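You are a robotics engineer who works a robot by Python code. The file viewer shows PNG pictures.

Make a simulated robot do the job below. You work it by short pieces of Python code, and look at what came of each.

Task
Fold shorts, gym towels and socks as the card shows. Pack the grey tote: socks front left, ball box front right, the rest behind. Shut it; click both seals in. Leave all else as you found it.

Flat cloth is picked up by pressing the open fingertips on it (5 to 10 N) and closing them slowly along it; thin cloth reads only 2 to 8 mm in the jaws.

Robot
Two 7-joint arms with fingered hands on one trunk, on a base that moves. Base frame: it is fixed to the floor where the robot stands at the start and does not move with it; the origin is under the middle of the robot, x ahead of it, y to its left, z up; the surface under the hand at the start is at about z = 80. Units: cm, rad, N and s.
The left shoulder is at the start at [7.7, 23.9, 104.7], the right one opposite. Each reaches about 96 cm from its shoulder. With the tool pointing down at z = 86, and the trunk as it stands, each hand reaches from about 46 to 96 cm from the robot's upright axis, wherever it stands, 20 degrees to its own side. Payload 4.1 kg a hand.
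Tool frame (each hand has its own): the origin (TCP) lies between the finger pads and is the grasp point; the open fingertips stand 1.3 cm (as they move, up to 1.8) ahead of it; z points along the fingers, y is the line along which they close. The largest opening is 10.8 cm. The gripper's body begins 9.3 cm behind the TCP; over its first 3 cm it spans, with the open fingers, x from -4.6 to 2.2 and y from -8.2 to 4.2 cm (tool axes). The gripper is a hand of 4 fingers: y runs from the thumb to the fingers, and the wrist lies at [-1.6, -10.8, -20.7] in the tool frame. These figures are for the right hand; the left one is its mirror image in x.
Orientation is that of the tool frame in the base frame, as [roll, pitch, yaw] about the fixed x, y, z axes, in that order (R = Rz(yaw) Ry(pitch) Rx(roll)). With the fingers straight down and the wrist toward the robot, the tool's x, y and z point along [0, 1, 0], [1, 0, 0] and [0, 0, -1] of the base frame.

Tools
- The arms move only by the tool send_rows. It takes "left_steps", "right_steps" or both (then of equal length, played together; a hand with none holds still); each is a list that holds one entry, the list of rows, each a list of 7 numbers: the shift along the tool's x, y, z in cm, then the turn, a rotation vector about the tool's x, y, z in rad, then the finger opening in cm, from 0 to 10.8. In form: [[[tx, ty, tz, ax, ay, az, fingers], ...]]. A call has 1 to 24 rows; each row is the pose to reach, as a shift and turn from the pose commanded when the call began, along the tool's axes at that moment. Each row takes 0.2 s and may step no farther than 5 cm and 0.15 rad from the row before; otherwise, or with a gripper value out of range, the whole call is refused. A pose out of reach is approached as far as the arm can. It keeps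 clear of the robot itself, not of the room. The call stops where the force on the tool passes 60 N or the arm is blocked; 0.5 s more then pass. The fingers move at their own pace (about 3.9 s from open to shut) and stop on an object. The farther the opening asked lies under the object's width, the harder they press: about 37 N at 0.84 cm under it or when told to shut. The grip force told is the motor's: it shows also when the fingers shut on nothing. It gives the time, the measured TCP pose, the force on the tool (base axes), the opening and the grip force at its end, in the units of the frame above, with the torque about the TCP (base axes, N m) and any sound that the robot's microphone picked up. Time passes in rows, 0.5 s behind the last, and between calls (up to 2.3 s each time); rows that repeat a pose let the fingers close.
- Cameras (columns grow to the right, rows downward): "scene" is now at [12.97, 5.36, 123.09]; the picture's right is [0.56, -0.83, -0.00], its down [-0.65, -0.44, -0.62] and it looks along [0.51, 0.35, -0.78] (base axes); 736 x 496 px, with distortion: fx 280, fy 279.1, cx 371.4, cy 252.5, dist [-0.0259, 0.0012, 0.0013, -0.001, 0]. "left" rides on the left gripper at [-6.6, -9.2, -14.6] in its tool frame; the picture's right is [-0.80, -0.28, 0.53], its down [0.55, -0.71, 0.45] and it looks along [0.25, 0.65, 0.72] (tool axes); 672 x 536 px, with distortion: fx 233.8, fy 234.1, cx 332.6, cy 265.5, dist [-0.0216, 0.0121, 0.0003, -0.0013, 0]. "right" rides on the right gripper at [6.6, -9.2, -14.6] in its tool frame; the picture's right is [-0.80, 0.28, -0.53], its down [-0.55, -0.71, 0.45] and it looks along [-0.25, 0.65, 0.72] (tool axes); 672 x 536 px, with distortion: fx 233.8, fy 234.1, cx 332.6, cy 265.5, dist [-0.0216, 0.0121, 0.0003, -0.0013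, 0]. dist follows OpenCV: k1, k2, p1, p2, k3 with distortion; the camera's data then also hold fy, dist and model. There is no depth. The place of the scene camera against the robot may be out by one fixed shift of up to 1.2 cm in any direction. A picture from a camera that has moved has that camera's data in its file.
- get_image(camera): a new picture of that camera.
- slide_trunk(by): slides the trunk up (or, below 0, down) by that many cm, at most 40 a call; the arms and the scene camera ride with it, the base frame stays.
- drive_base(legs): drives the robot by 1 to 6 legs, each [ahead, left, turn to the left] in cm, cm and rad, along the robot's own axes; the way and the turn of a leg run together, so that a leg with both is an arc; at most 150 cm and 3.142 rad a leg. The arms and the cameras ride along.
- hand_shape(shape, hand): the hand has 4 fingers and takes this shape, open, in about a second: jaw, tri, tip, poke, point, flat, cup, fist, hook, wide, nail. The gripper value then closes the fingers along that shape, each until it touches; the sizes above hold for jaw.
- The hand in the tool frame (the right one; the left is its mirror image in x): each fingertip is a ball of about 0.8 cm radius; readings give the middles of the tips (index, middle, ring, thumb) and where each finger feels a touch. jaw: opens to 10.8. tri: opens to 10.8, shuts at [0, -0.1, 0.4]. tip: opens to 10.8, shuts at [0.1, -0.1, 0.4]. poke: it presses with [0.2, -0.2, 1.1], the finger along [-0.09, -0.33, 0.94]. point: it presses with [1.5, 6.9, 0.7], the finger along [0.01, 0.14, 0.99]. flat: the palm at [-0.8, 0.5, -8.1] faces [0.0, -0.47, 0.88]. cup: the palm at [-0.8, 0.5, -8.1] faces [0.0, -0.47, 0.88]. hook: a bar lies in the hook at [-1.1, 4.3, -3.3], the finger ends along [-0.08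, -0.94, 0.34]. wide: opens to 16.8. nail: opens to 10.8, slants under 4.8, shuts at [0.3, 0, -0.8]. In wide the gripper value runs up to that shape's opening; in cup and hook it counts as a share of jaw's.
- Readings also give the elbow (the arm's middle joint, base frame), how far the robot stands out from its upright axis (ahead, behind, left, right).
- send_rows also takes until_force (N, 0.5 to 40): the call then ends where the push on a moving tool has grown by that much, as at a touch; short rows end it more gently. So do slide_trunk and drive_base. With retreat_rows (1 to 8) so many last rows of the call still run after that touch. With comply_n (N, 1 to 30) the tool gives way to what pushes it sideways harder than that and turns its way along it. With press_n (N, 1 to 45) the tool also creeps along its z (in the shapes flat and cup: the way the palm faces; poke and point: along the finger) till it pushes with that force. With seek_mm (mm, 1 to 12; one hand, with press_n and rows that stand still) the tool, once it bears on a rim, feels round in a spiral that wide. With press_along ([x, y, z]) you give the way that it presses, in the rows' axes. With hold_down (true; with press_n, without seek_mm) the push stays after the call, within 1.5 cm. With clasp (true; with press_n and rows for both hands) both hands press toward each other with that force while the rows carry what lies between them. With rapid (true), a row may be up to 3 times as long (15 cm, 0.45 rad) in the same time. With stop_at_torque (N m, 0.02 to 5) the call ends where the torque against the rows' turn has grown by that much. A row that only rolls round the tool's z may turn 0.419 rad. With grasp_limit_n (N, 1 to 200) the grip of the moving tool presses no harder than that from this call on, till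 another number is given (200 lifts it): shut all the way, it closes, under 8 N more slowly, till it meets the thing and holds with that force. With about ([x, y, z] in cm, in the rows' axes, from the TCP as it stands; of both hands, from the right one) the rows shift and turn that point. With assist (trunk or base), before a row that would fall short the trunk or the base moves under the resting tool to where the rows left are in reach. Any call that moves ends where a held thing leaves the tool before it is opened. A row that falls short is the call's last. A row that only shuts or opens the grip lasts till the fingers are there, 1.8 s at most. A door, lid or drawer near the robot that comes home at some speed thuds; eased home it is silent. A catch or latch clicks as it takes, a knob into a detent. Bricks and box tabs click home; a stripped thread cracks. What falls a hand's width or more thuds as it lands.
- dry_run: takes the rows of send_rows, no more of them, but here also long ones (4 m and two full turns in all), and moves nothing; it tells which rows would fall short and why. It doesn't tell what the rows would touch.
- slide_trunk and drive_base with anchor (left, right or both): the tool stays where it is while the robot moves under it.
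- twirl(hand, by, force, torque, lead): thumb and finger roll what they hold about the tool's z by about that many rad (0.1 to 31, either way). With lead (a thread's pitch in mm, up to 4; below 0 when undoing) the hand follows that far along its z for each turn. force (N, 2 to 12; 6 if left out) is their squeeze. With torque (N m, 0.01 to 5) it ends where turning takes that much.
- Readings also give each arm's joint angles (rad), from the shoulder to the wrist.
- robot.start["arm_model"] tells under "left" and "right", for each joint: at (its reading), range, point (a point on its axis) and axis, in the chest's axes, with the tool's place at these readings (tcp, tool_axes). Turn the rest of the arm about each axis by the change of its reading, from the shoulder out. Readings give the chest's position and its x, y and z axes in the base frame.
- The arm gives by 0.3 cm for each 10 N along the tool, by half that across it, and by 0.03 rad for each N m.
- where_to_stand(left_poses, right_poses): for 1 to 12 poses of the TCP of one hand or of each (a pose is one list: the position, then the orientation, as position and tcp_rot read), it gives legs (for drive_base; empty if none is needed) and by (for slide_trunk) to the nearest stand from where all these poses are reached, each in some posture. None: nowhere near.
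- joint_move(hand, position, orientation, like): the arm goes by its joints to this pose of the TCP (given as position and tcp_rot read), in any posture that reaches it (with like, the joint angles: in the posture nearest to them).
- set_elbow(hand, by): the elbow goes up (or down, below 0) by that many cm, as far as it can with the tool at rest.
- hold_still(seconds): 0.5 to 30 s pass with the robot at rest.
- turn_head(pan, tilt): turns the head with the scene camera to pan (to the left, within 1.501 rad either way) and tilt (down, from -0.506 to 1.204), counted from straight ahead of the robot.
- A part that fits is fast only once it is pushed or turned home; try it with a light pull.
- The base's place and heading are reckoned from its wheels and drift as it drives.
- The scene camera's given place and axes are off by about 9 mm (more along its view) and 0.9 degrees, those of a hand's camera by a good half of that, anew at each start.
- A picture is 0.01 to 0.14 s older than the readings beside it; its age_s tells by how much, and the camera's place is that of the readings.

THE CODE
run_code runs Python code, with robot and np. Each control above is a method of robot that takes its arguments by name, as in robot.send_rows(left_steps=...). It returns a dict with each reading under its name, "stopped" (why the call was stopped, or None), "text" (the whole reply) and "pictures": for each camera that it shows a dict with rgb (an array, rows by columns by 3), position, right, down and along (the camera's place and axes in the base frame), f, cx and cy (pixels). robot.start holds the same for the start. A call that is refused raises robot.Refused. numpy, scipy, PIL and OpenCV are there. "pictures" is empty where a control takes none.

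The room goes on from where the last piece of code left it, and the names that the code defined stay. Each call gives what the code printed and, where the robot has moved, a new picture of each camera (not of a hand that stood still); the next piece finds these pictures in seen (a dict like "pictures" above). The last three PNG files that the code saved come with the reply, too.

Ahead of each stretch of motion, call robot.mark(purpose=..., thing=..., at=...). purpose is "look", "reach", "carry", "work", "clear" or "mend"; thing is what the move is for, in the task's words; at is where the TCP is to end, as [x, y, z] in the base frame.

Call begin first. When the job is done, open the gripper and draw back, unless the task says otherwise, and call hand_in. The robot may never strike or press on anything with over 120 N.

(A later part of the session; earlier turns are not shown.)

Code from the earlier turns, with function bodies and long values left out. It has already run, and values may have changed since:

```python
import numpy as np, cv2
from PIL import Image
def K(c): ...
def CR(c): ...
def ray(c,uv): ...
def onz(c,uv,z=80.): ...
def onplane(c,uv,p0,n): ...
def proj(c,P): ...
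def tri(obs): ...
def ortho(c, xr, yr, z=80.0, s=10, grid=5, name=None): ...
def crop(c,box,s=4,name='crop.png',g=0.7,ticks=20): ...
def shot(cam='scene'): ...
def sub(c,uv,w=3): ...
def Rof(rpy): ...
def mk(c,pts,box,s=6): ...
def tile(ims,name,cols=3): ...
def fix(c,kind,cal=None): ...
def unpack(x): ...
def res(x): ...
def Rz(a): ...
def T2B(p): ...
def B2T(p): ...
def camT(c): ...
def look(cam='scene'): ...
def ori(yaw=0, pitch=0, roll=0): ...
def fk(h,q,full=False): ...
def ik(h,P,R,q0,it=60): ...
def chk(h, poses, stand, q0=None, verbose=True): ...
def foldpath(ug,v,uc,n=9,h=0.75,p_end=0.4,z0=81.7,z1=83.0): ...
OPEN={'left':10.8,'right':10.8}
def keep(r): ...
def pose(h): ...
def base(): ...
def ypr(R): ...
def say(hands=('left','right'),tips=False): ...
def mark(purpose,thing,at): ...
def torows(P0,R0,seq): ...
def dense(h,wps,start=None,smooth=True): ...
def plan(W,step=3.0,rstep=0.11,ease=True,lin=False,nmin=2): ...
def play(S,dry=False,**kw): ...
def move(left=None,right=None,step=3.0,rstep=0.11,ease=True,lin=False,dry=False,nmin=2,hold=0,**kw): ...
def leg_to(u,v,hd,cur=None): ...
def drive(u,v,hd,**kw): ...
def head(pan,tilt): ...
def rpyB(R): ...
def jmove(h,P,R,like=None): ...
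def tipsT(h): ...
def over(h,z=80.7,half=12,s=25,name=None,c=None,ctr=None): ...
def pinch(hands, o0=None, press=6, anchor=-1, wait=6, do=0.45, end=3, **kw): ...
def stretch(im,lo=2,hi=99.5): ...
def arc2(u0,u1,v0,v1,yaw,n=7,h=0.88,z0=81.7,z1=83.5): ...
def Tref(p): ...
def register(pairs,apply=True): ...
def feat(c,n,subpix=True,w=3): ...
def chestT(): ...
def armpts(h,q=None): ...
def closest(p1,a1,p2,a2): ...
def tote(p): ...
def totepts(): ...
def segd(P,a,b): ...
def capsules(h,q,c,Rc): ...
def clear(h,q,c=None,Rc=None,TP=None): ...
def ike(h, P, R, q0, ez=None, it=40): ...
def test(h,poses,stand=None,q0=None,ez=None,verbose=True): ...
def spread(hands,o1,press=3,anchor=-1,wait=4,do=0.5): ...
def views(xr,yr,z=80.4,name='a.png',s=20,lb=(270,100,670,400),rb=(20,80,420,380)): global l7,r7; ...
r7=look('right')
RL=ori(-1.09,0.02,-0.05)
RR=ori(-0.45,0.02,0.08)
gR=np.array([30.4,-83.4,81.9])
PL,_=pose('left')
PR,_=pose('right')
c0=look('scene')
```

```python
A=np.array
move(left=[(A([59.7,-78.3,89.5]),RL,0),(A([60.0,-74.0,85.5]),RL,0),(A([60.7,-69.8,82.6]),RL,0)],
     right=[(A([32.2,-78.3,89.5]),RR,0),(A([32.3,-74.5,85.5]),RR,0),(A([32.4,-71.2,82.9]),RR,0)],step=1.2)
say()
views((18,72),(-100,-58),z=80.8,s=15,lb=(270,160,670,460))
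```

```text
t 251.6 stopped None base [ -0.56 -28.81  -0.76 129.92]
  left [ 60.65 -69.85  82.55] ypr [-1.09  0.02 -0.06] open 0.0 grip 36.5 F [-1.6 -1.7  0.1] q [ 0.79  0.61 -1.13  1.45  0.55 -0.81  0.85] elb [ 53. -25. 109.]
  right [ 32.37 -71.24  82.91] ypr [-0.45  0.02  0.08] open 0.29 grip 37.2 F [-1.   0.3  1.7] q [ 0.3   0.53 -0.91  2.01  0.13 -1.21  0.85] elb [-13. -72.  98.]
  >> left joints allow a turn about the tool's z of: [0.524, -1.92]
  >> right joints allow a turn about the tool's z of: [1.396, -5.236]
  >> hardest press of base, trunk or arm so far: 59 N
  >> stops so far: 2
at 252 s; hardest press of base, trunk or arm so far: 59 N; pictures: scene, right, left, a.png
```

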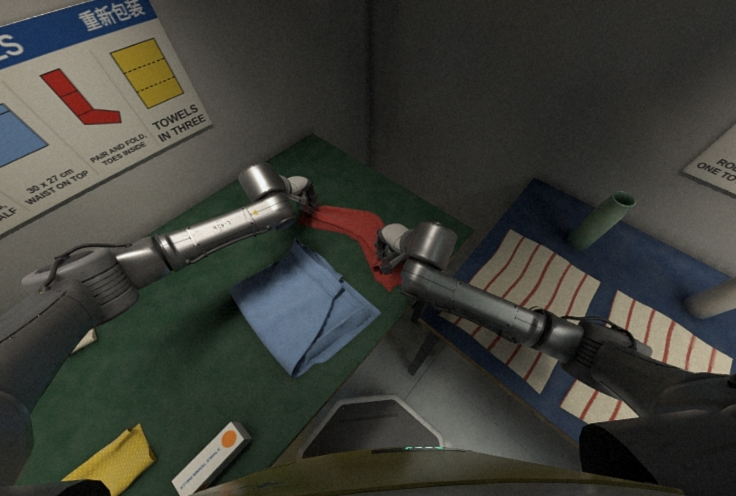

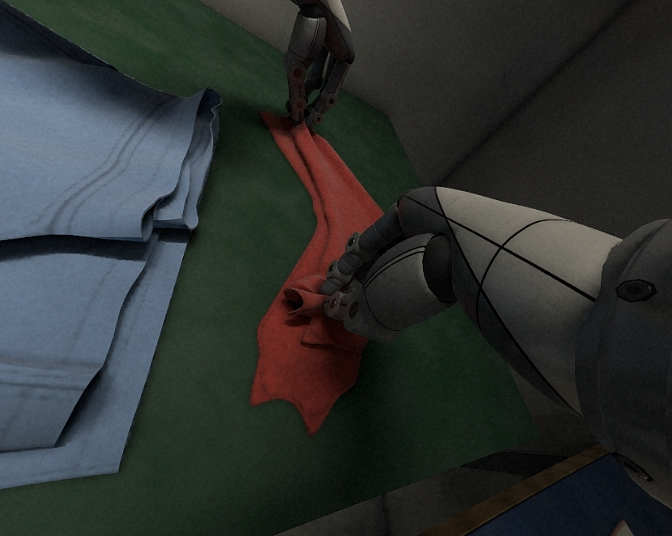

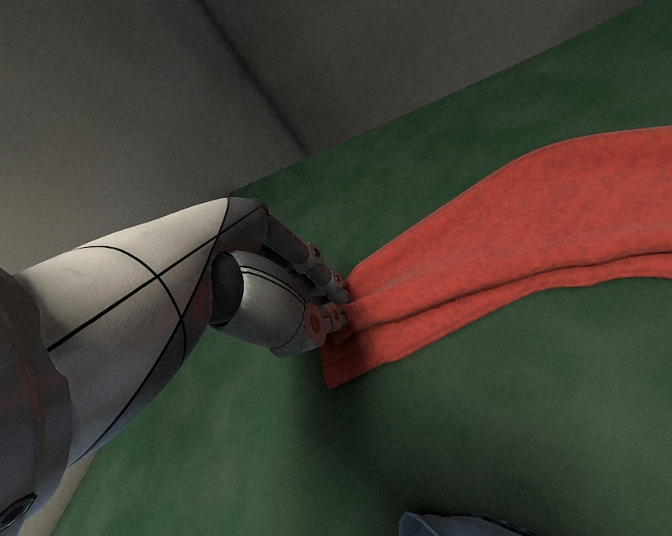

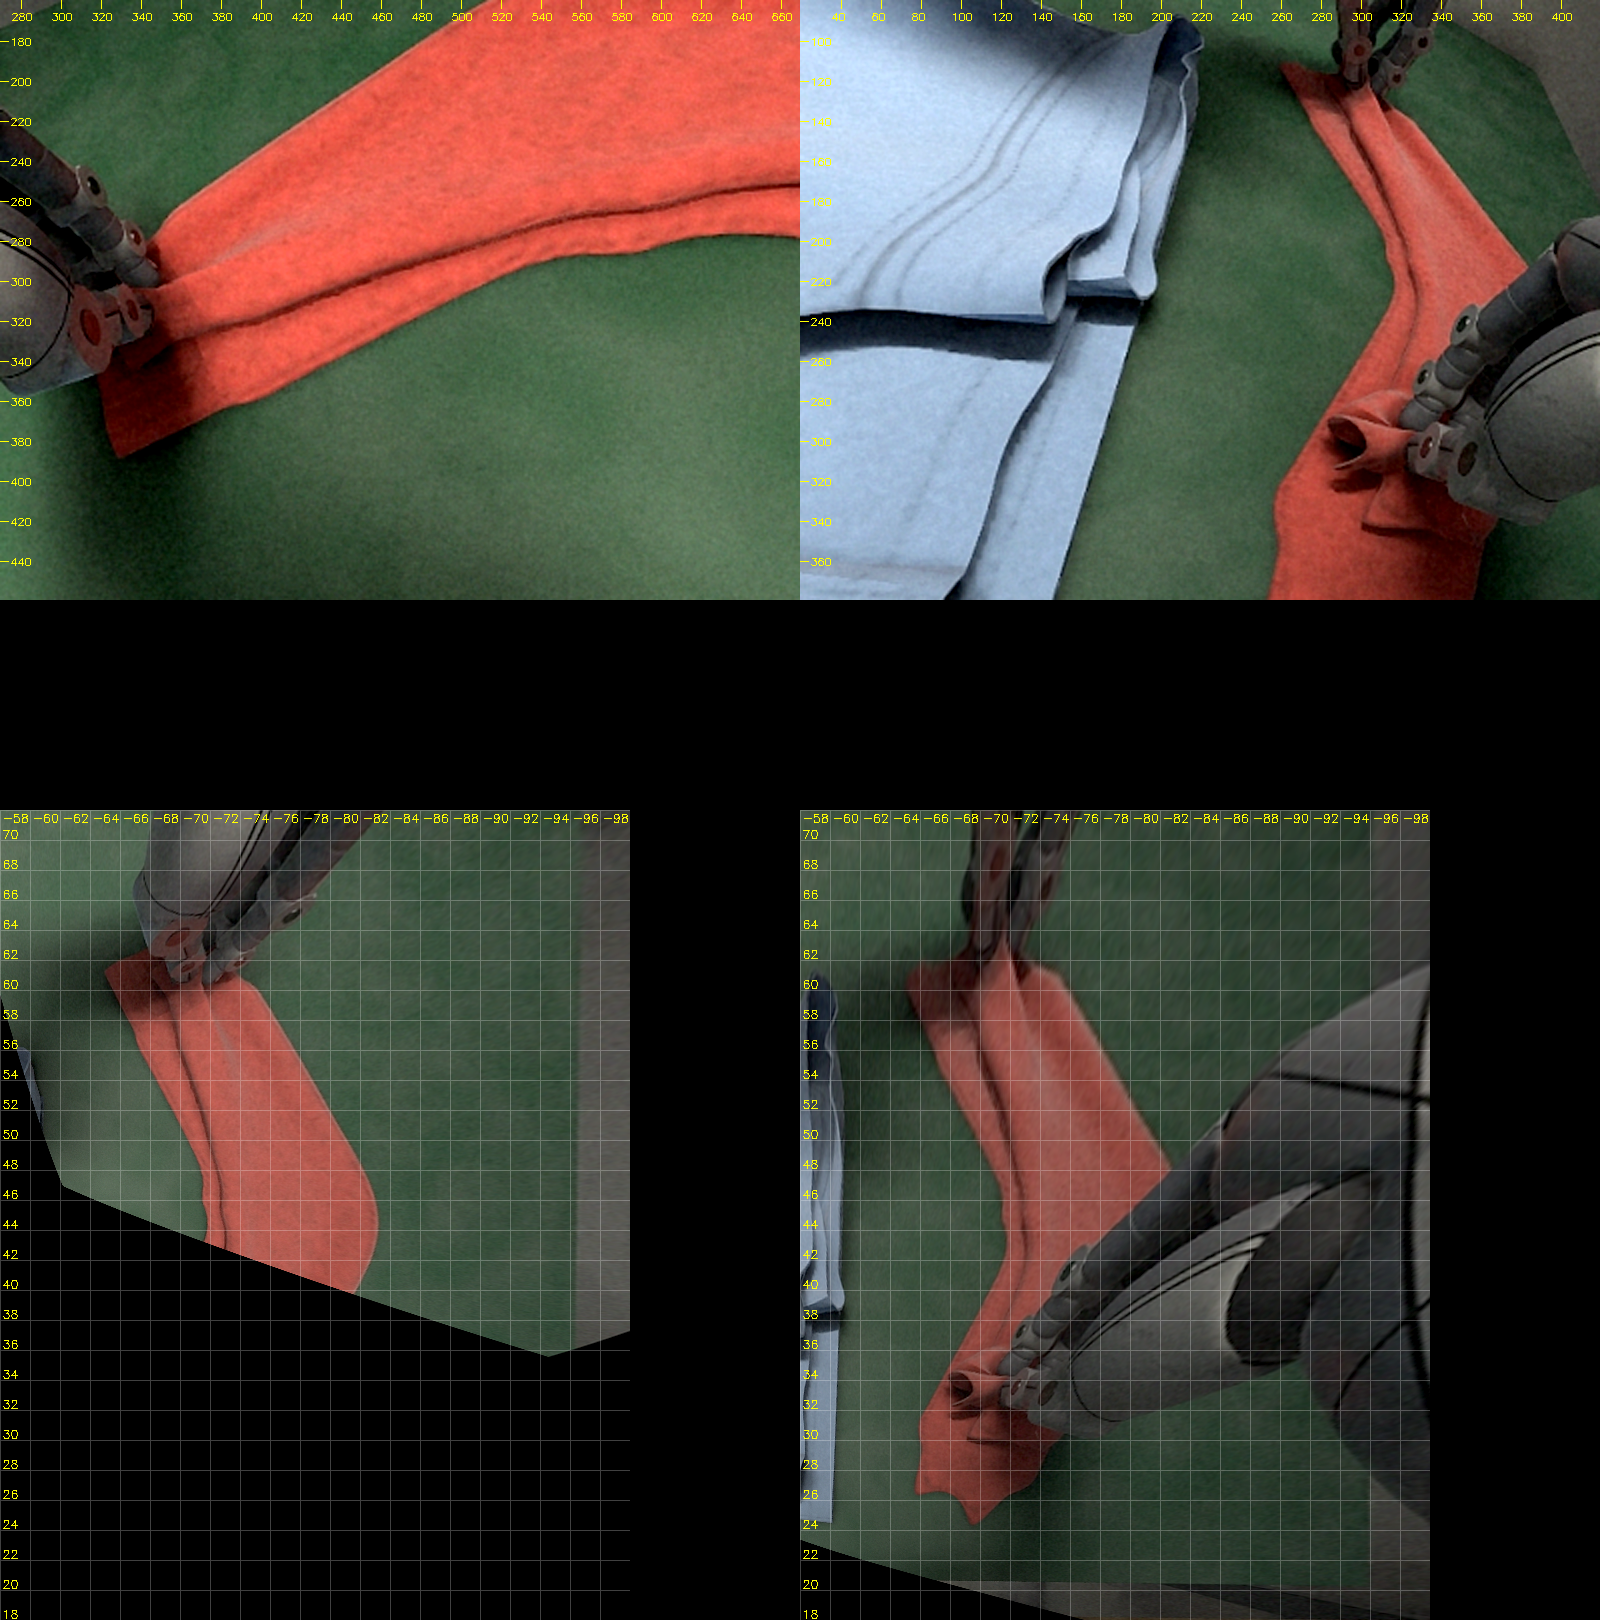

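```python
mark('work','socks',(31,-70,82))
move(left=[(A([60.7,-69.3,82.1]),RL,0)],right=[(A([32.4,-70.7,82.3]),RR,0)],step=1.0)
rowsL=[[0,0,0,0,0,0,0.0]]*3; rowsR=[[0,0,0,0,0,0,0.0]]*3
for x in np.arange(1.3,5.0,0.45):
    rowsL.append([0,0,0,0,0,0,float(x)]); rowsR.append([0,float(-(x-0.5)/2),0,0,0,0,float(x)])
rowsL+= [rowsL[-1]]; rowsR+=[rowsR[-1]]
keep(robot.send_rows(left_steps=[rowsL],right_steps=[rowsR],press_n=2.5)); OPEN['left']=OPEN['right']=rowsL[-1][-1]
say()
PL,_=pose('left'); PR,_=pose('right')
mark('clear','socks',PL+[2,4,9])
move(left=[(PL+[0,0,2.5],RL,4.9),(PL+[4,3,10],ori(-1.09,0.03,-0.05),4.9)],right=[(PR+[0,0,1.6],RR,4.9),(A([28.2,-69.2,83.8]),RR,4.9)],step=2)
say(tips=True)
views((18,72),(-100,-58),z=80.8,s=15,lb=(270,160,670,460),rb=(150,150,550,450))
```

```text
t 256.1 stopped None base [ -0.56 -28.82  -0.76 129.92]
  left [ 60.78 -69.37  82.11] ypr [-1.09  0.02 -0.05] open 4.68 grip 0.1 F [-0.8 -1.5  0.8] q [ 0.78  0.61 -1.13  1.45  0.52 -0.81  0.86] elb [ 53. -25. 109.]
  right [ 30.46 -69.71  82.23] ypr [-0.45  0.02  0.08] open 4.71 grip 0.0 F [0.9 0.5 1.6] q [ 0.26  0.54 -0.92  2.05  0.1  -1.21  0.86] elb [-15. -71.  98.]
  >> left joints allow a turn about the tool's z of: [0.524, -2.094]
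  >> right joints allow a turn about the tool's z of: [1.396, -5.236]
  >> hardest press of base, trunk or arm so far: 59 N
  >> stops so far: 2
t 258.1 stopped None base [ -0.56 -28.82  -0.76 129.92]
  left [ 64.72 -66.37  92.14] ypr [-1.09  0.02 -0.05] open 4.71 grip 0.1 F [-2.3 -0.3 -1. ] q [ 0.86  0.8  -1.07  1.65  0.71 -0.92  0.8 ] elb [ 57. -21. 115.]
    tips [[-0.91, 3.2, 0.38], [0.94, 3.19, 0.37], [2.77, 3.46, 0.06], [0.26, -3.16, 0.3]]
  right [ 28.19 -69.2   83.82] ypr [-0.46  0.02  0.08] open 4.73 grip 0.1 F [0.2 0.6 1.2] q [ 0.21  0.57 -0.91  2.15  0.08 -1.26  0.86] elb [-17. -71.  98.]
    tips [[0.89, 3.25, 0.42], [-1.03, 3.2, 0.45], [-2.84, 3.27, 0.04], [-0.37, -3.31, 0.26]]
  >> left joints allow a turn about the tool's z of: [1.745, -2.443]
  >> right joints allow a turn about the tool's z of: [1.396, -5.411]
  >> hardest press of base, trunk or arm so far: 59 N
  >> stops so far: 2
at 258 s; hardest press of base, trunk or arm so far: 59 N; pictures: scene, right, left, a.png
```

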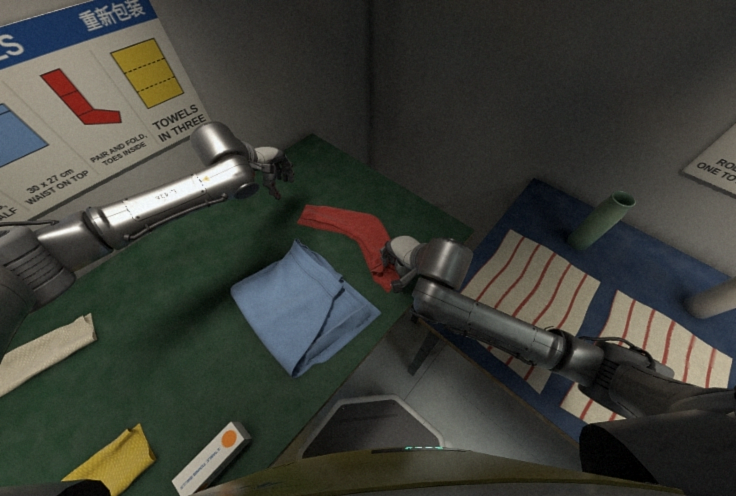

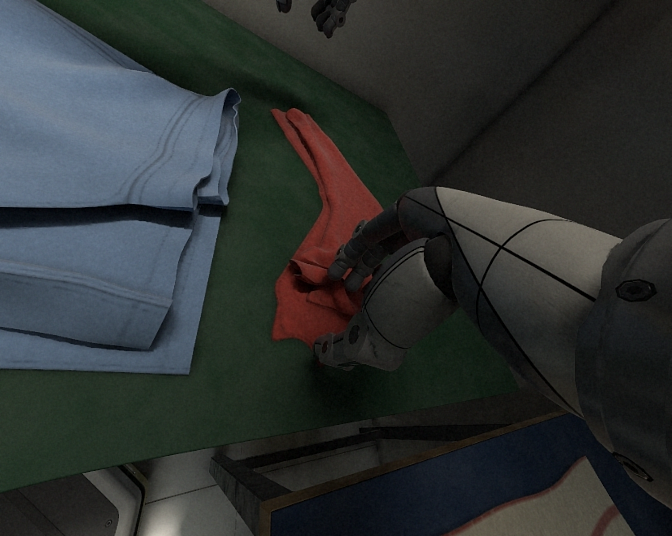

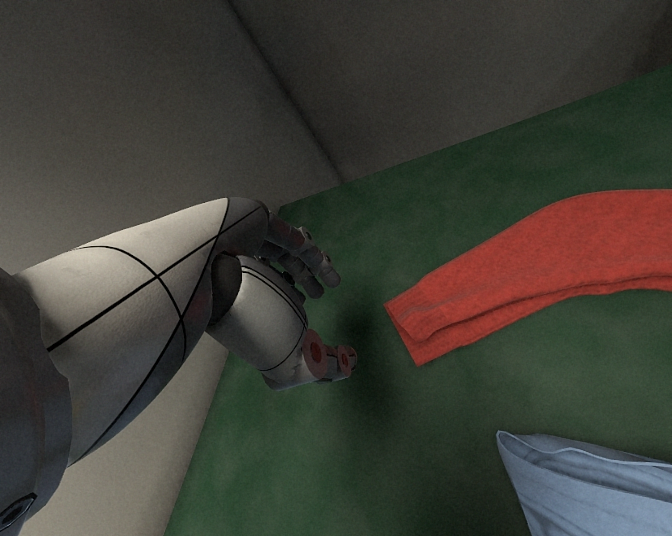

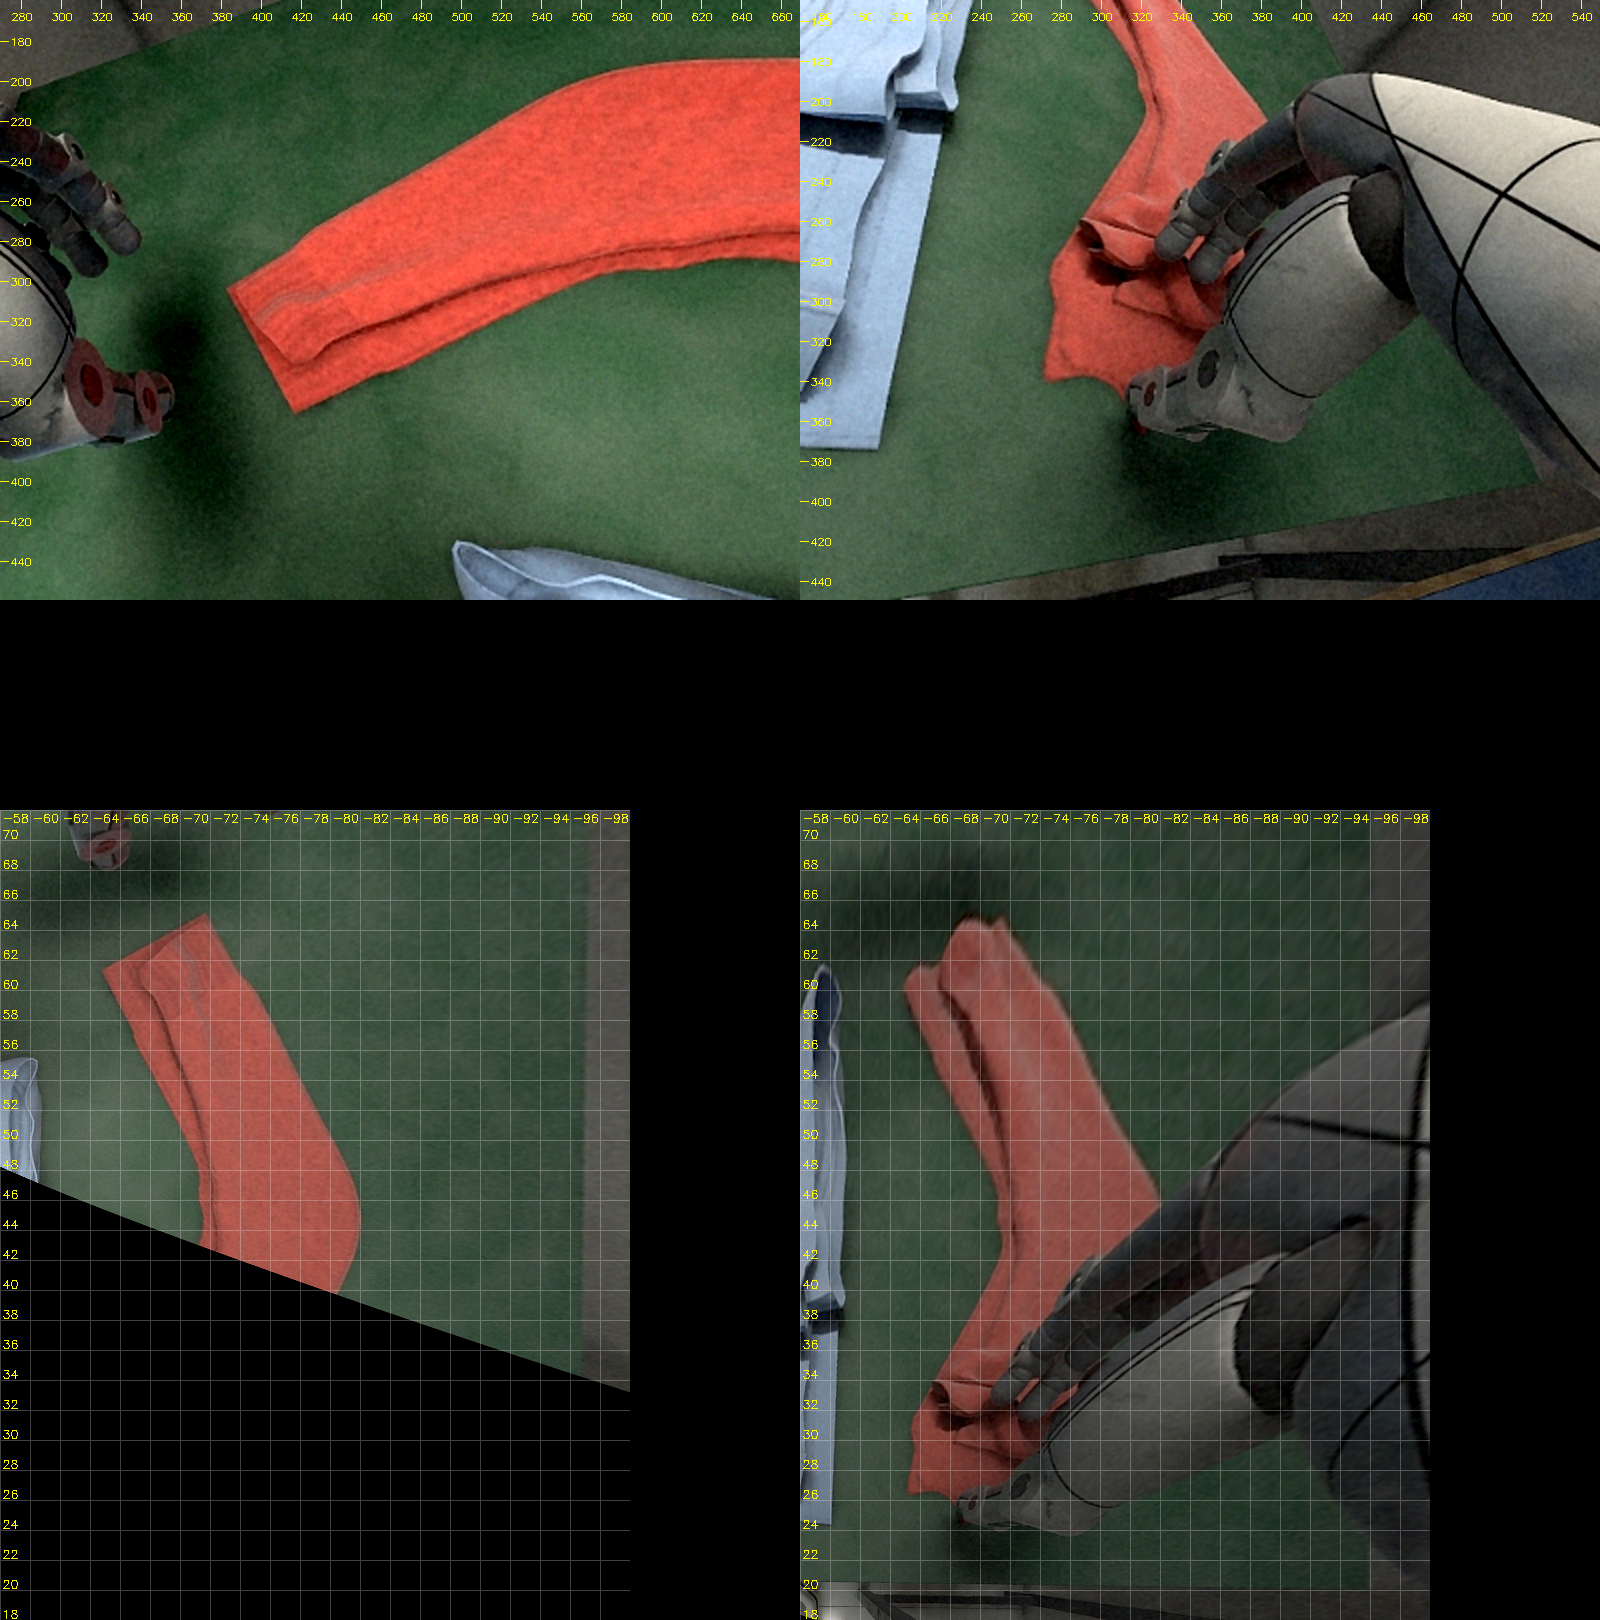

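```python
c0=look('scene')
tile([stretch(crop(r7,(255,220,395,380),s=6,name=None,g=0.7)),stretch(crop(c0,(360,240,420,305),s=13,name=None,g=0.7))],'a.png',2)
im=over('right',80.9,8,50,c=r7); Image.fromarray(stretch(im)).save('b.png')
```

```text
at 258 s; hardest press of base, trunk or arm so far: 59 N; pictures: a.png, b.png
```

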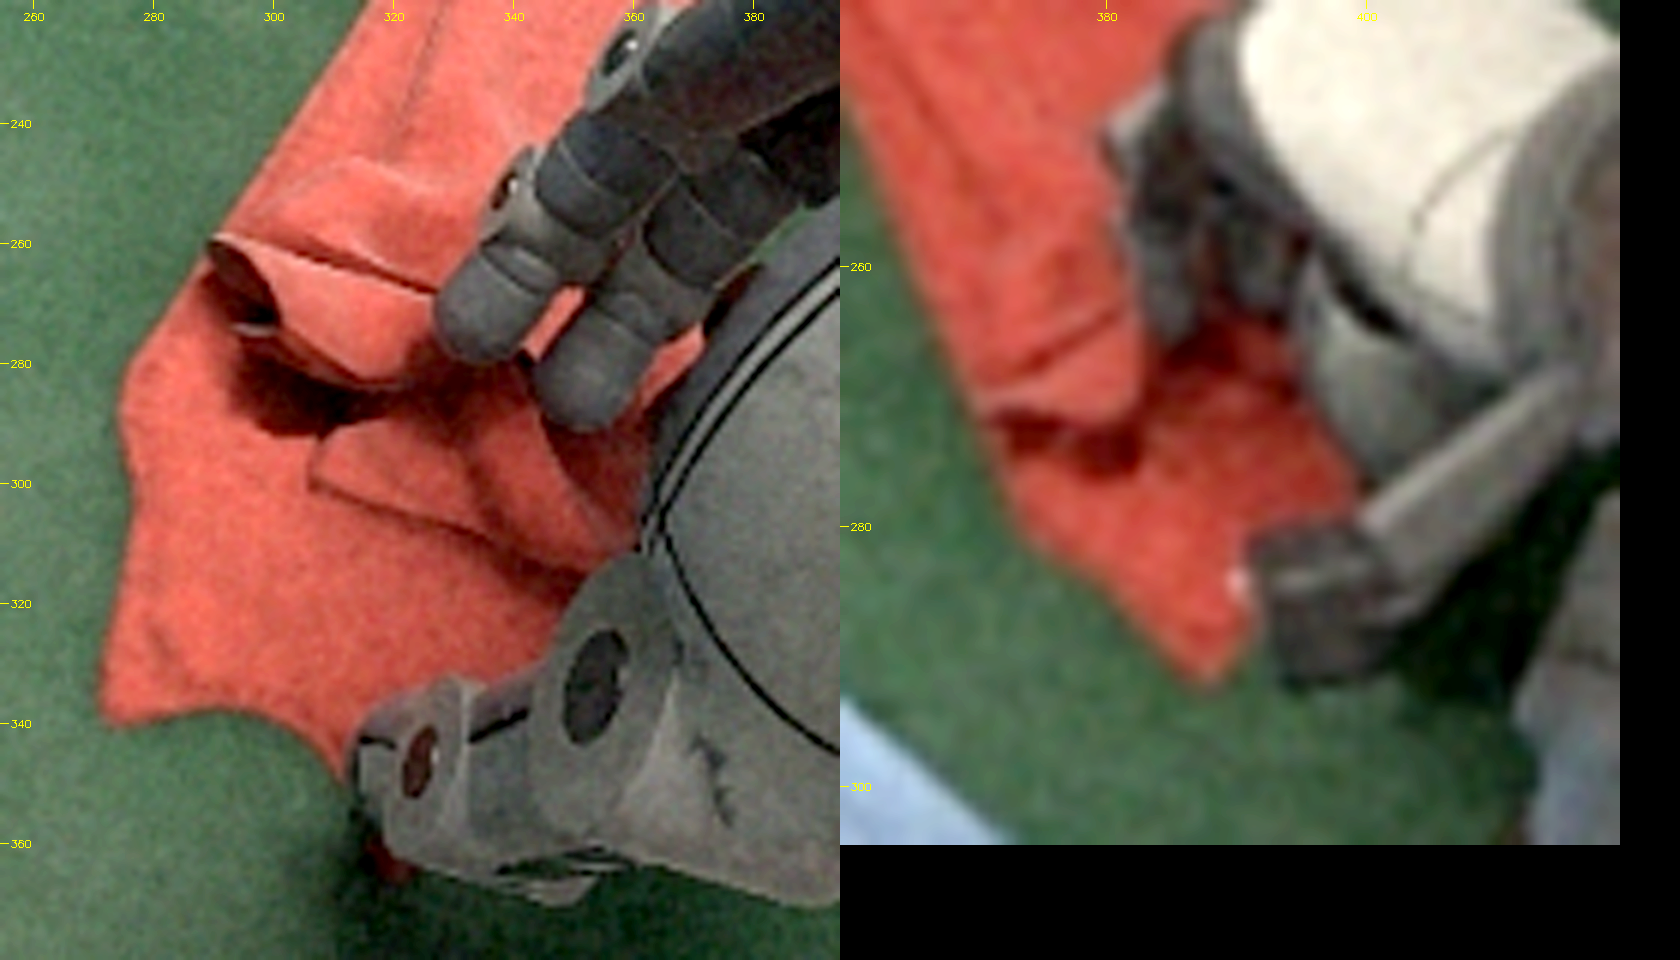

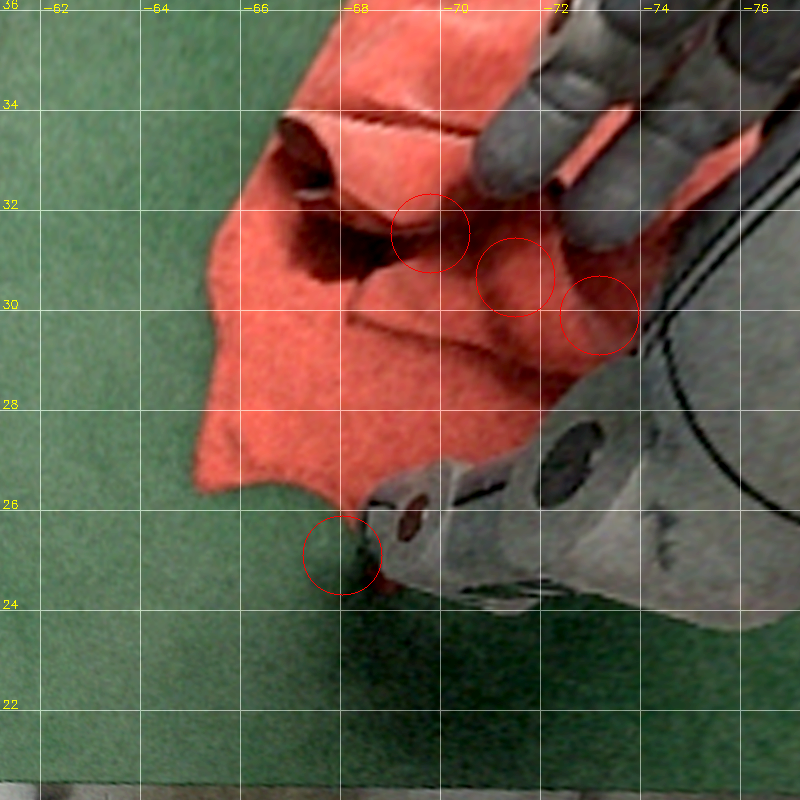

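```python
mark('work','socks',(31,-71,82))
move(right=[(A([30.8,-70.8,85.0]),RR,4.4),(A([32.85,-71.8,84.2]),RR,4.3),(A([32.85,-71.8,82.1]),RR,4.3)],step=1.6)
rows=[[0,0,0,0,0,0,4.3]]*6
for x in np.arange(4.7,8.3,0.4): rows.append([0,float(-(x-4.3)/2),0,0,0,0,float(x)])
rows+=[rows[-1]]
keep(robot.send_rows(right_steps=[rows],press_n=5.5)); OPEN['right']=rows[-1][-1]
say(['right'],tips=True)
r7=look('right')
tile([stretch(crop(r7,(255,200,415,400),s=5,name=None,g=0.7)),stretch(over('right',80.9,9,50,c=r7))],'a.png',2)
```

```text
t 263.7 stopped None base [ -0.56 -28.82  -0.76 129.92]
  right [ 31.37 -70.99  81.5 ] ypr [-0.45  0.03  0.08] open 8.11 grip 0.0 F [1.  0.5 4.6] q [ 0.26  0.52 -0.9   2.    0.1  -1.17  0.83] elb [-14. -71.  97.]
    tips [[0.87, 4.8, 0.37], [-1.06, 5.03, 0.42], [-2.8, 4.82, -0.04], [-0.51, -4.69, 0.29]]
  >> right joints allow a turn about the tool's z of: [1.571, -5.236]
  >> hardest press of base, trunk or arm so far: 59 N
  >> stops so far: 2
at 264 s; hardest press of base, trunk or arm so far: 59 N; pictures: scene, right, a.png
```

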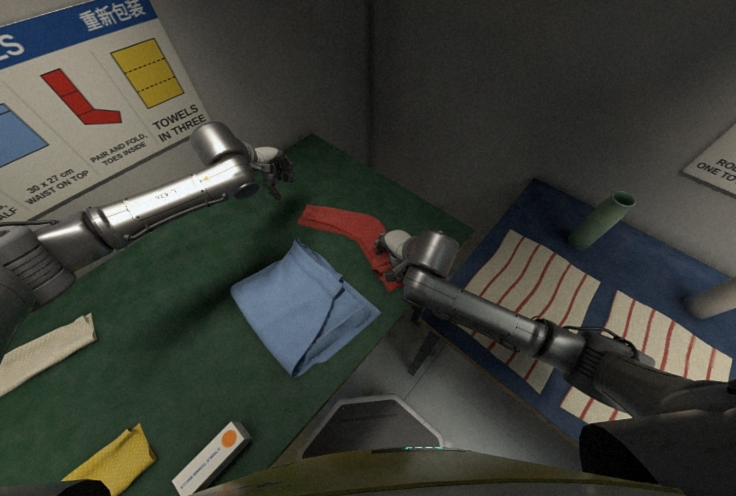

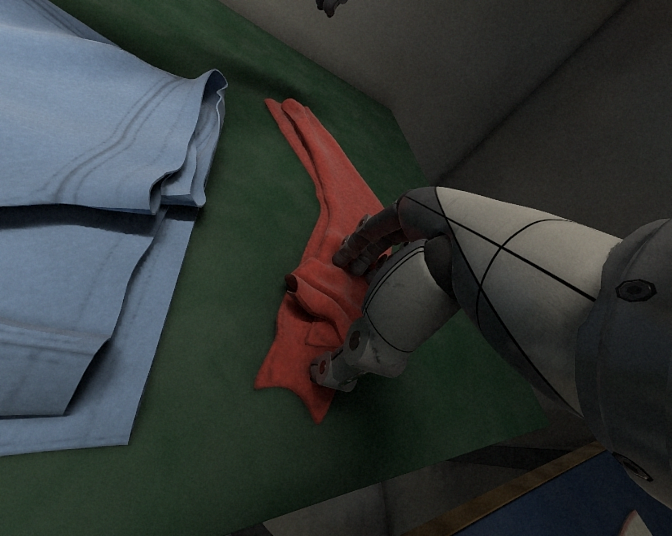

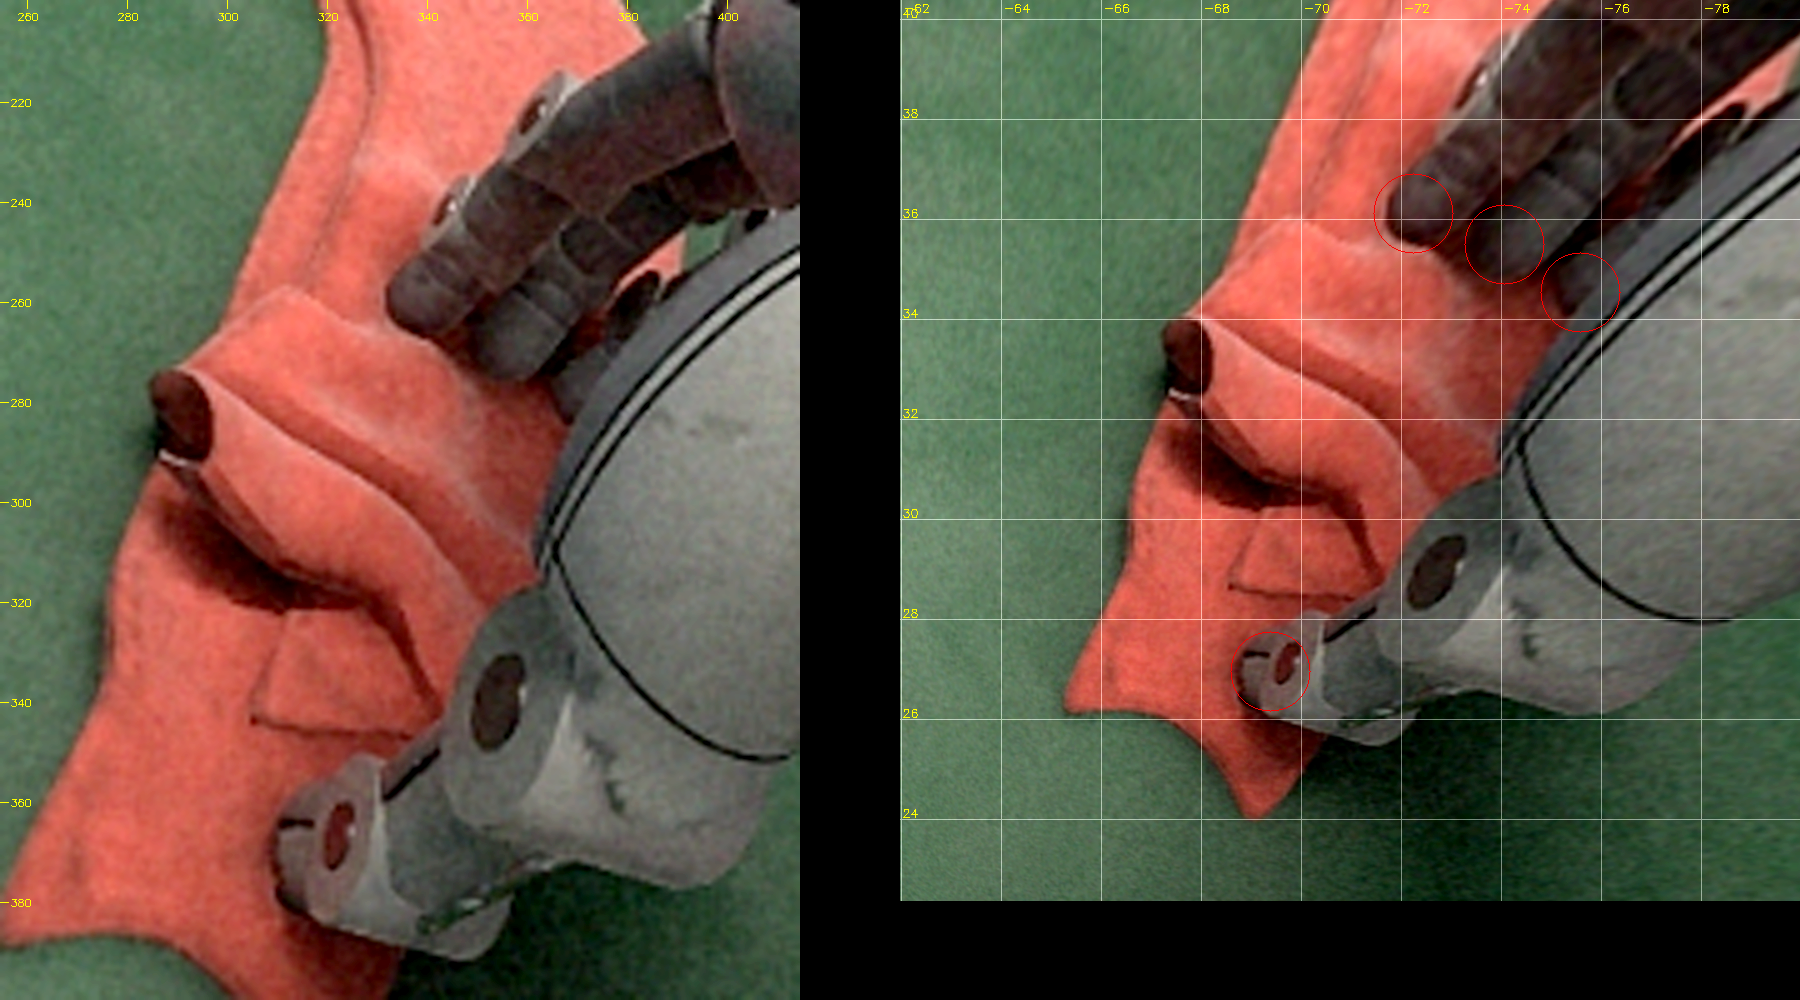

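```python
RR2=ori(-0.45,0.13,0.06)
mark('reach','socks',(29.5,-70.3,82))
move(right=[(A([30.6,-70.7,83.8]),ori(-0.45,0.08,0.07),6.4),(A([29.5,-70.2,83.8]),RR2,4.9),(A([29.5,-70.2,82.1]),RR2,4.8)],step=1.0)
say(['right'],tips=True)
mark('work','socks',(27.6,-69.3,82))
pinch(['right'],anchor=-1,press=8,do=0.4,wait=6)
say(['right'],tips=True)
PR,_=pose('right')
move(right=[(A([PR[0]+1.5,PR[1]-0.6,86.5]),RR2,0)],step=1.2)
say(['right'])
r7=look('right'); c0=look('scene')
tile([stretch(crop(r7,(230,180,430,400),s=4,name=None,g=0.7)),stretch(crop(c0,(290,190,430,305),s=7,name=None,g=0.7))],'a.png',2)
```

```text
t 265.8 stopped None base [ -0.56 -28.82  -0.76 129.92]
  right [ 29.37 -70.18  81.87] ypr [-0.45  0.12  0.06] open 4.78 grip 0.0 F [0.3 0.6 1.2] q [ 0.16  0.54 -0.9   2.06 -0.05 -1.1   0.85] elb [-17. -69.  97.]
    tips [[0.9, 3.12, 0.39], [-0.99, 3.11, 0.41], [-2.76, 3.14, -0.03], [-0.35, -3.21, 0.33]]
  >> right joints allow a turn about the tool's z of: [1.396, -1.396]
  >> hardest press of base, trunk or arm so far: 59 N
  >> stops so far: 2
t 270.1 stopped None base [ -0.56 -28.82  -0.76 129.92]
  right [ 27.79 -69.27  81.59] ypr [-0.45  0.13  0.06] open 0.0 grip 37.4 F [ 1.6 -1.1  9. ] q [ 0.11  0.55 -0.9   2.09 -0.09 -1.09  0.85] elb [-19. -68.  96.]
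    tips [[0.84, 0.85, 0.65], [-0.93, 1.02, 0.5], [-2.79, 0.27, 0.09], [0.13, -1.03, 0.29]]
  >> left_mean force: [-2.2, -0.67, -0.92]
  >> right_mean force: [2.35, -1.02, 9.73]
  >> right joints allow a turn about the tool's z of: [1.396, -1.396]
  >> hardest press of base, trunk or arm so far: 59 N
  >> stops so far: 2
t 272.1 stopped None base [ -0.56 -28.82  -0.76 129.92]
  right [ 29.15 -69.94  86.16] ypr [-0.45  0.12  0.06] open 0.0 grip 36.7 F [-0.7  0.   1.1] q [ 0.19  0.55 -0.88  2.17 -0.01 -1.23  0.83] elb [-17. -70.  97.]
  >> right joints allow a turn about the tool's z of: [1.396, -5.411]
  >> hardest press of base, trunk or arm so far: 59 N
  >> stops so far: 2
at 272 s; hardest press of base, trunk or arm so far: 59 N; pictures: scene, right, a.png
```

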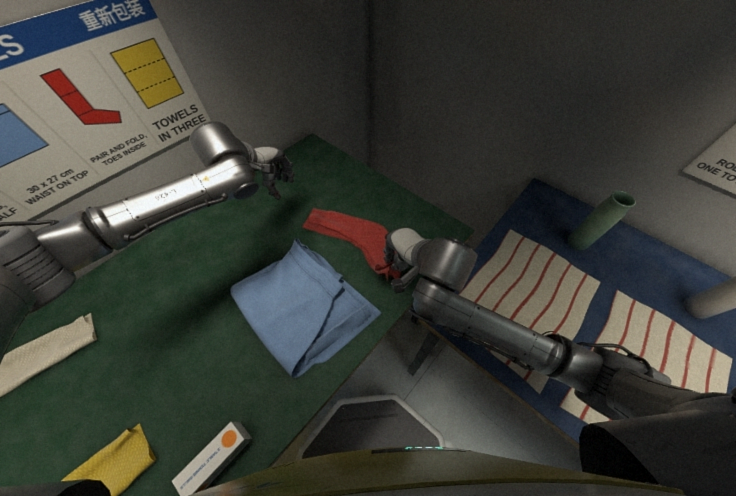

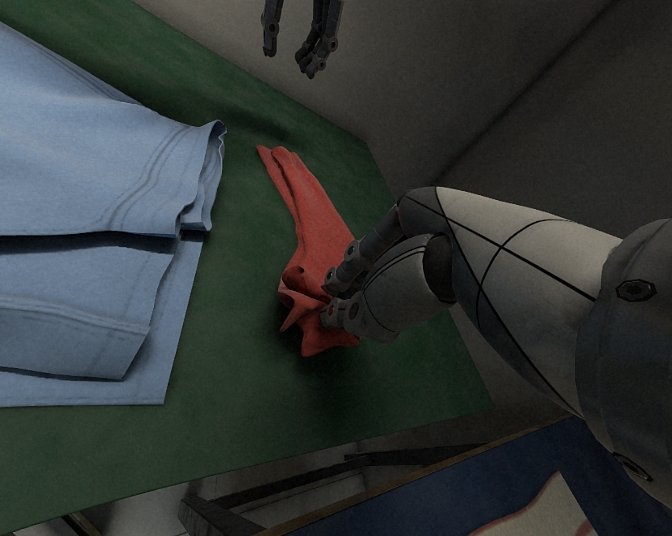

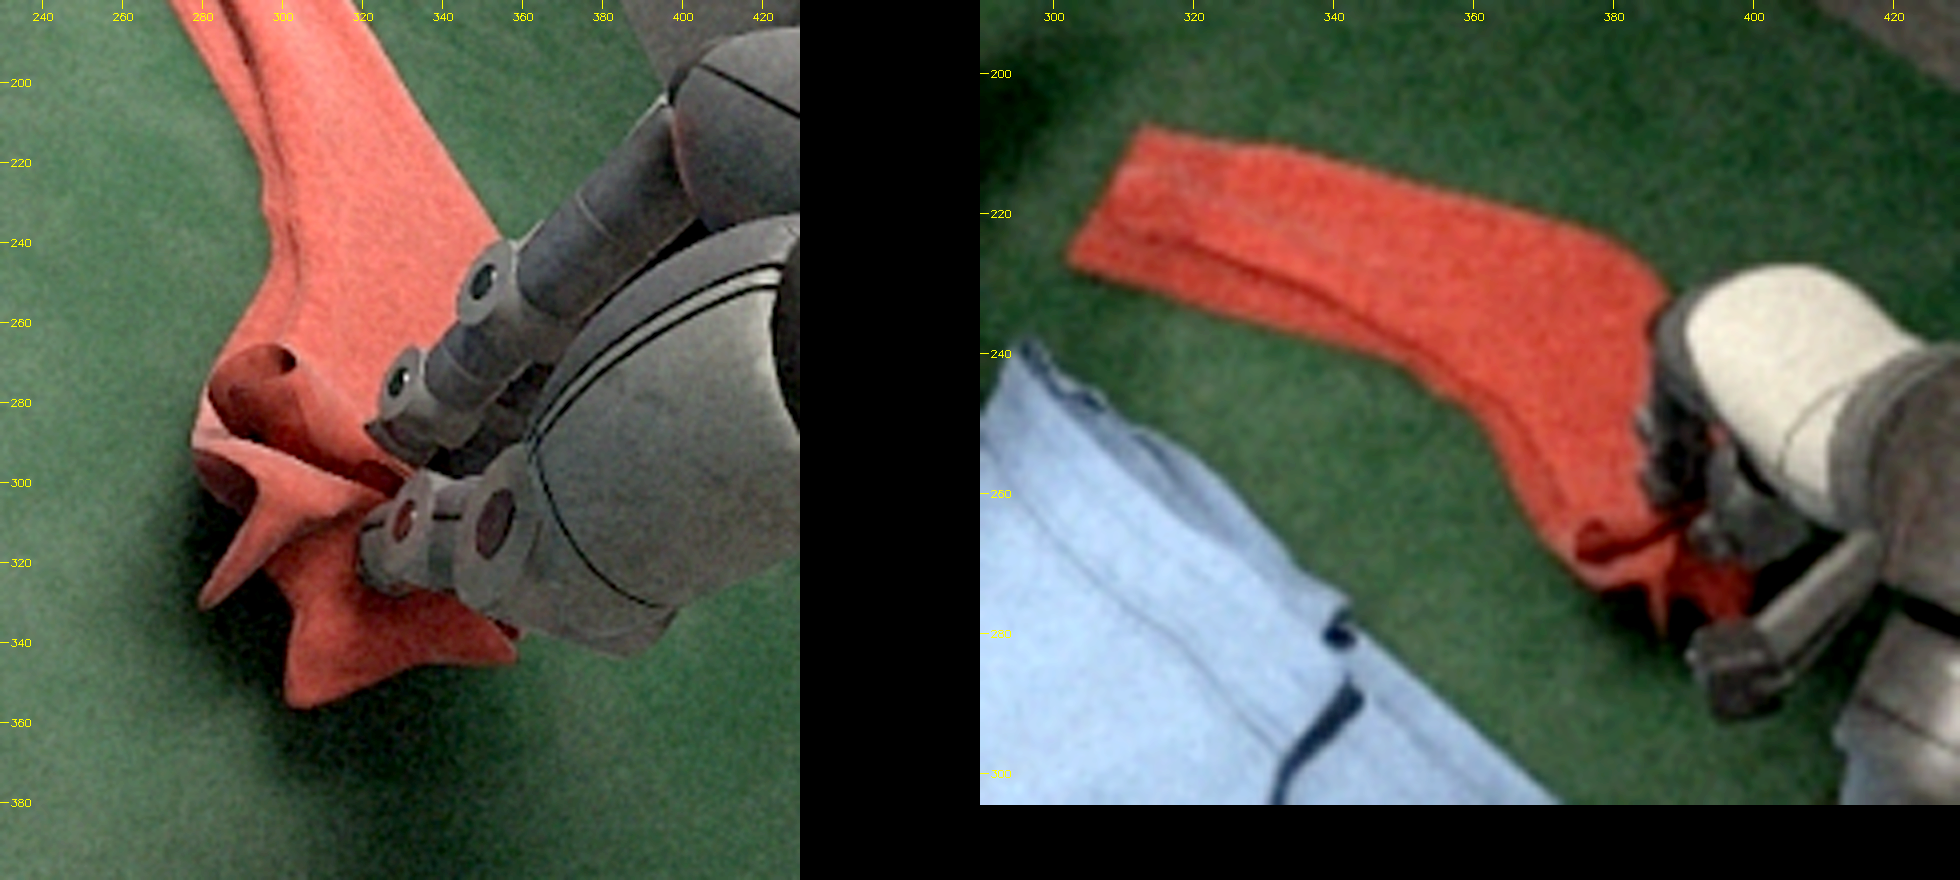

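```python
l7=look('left')
tile([stretch(ortho(c,(20,68),(-90,-58),z=80.8,s=20,grid=2)) for c in (c0,l7,r7)],'a.png',3)
```

```text
at 272 s; hardest press of base, trunk or arm so far: 59 N; pictures: a.png
```

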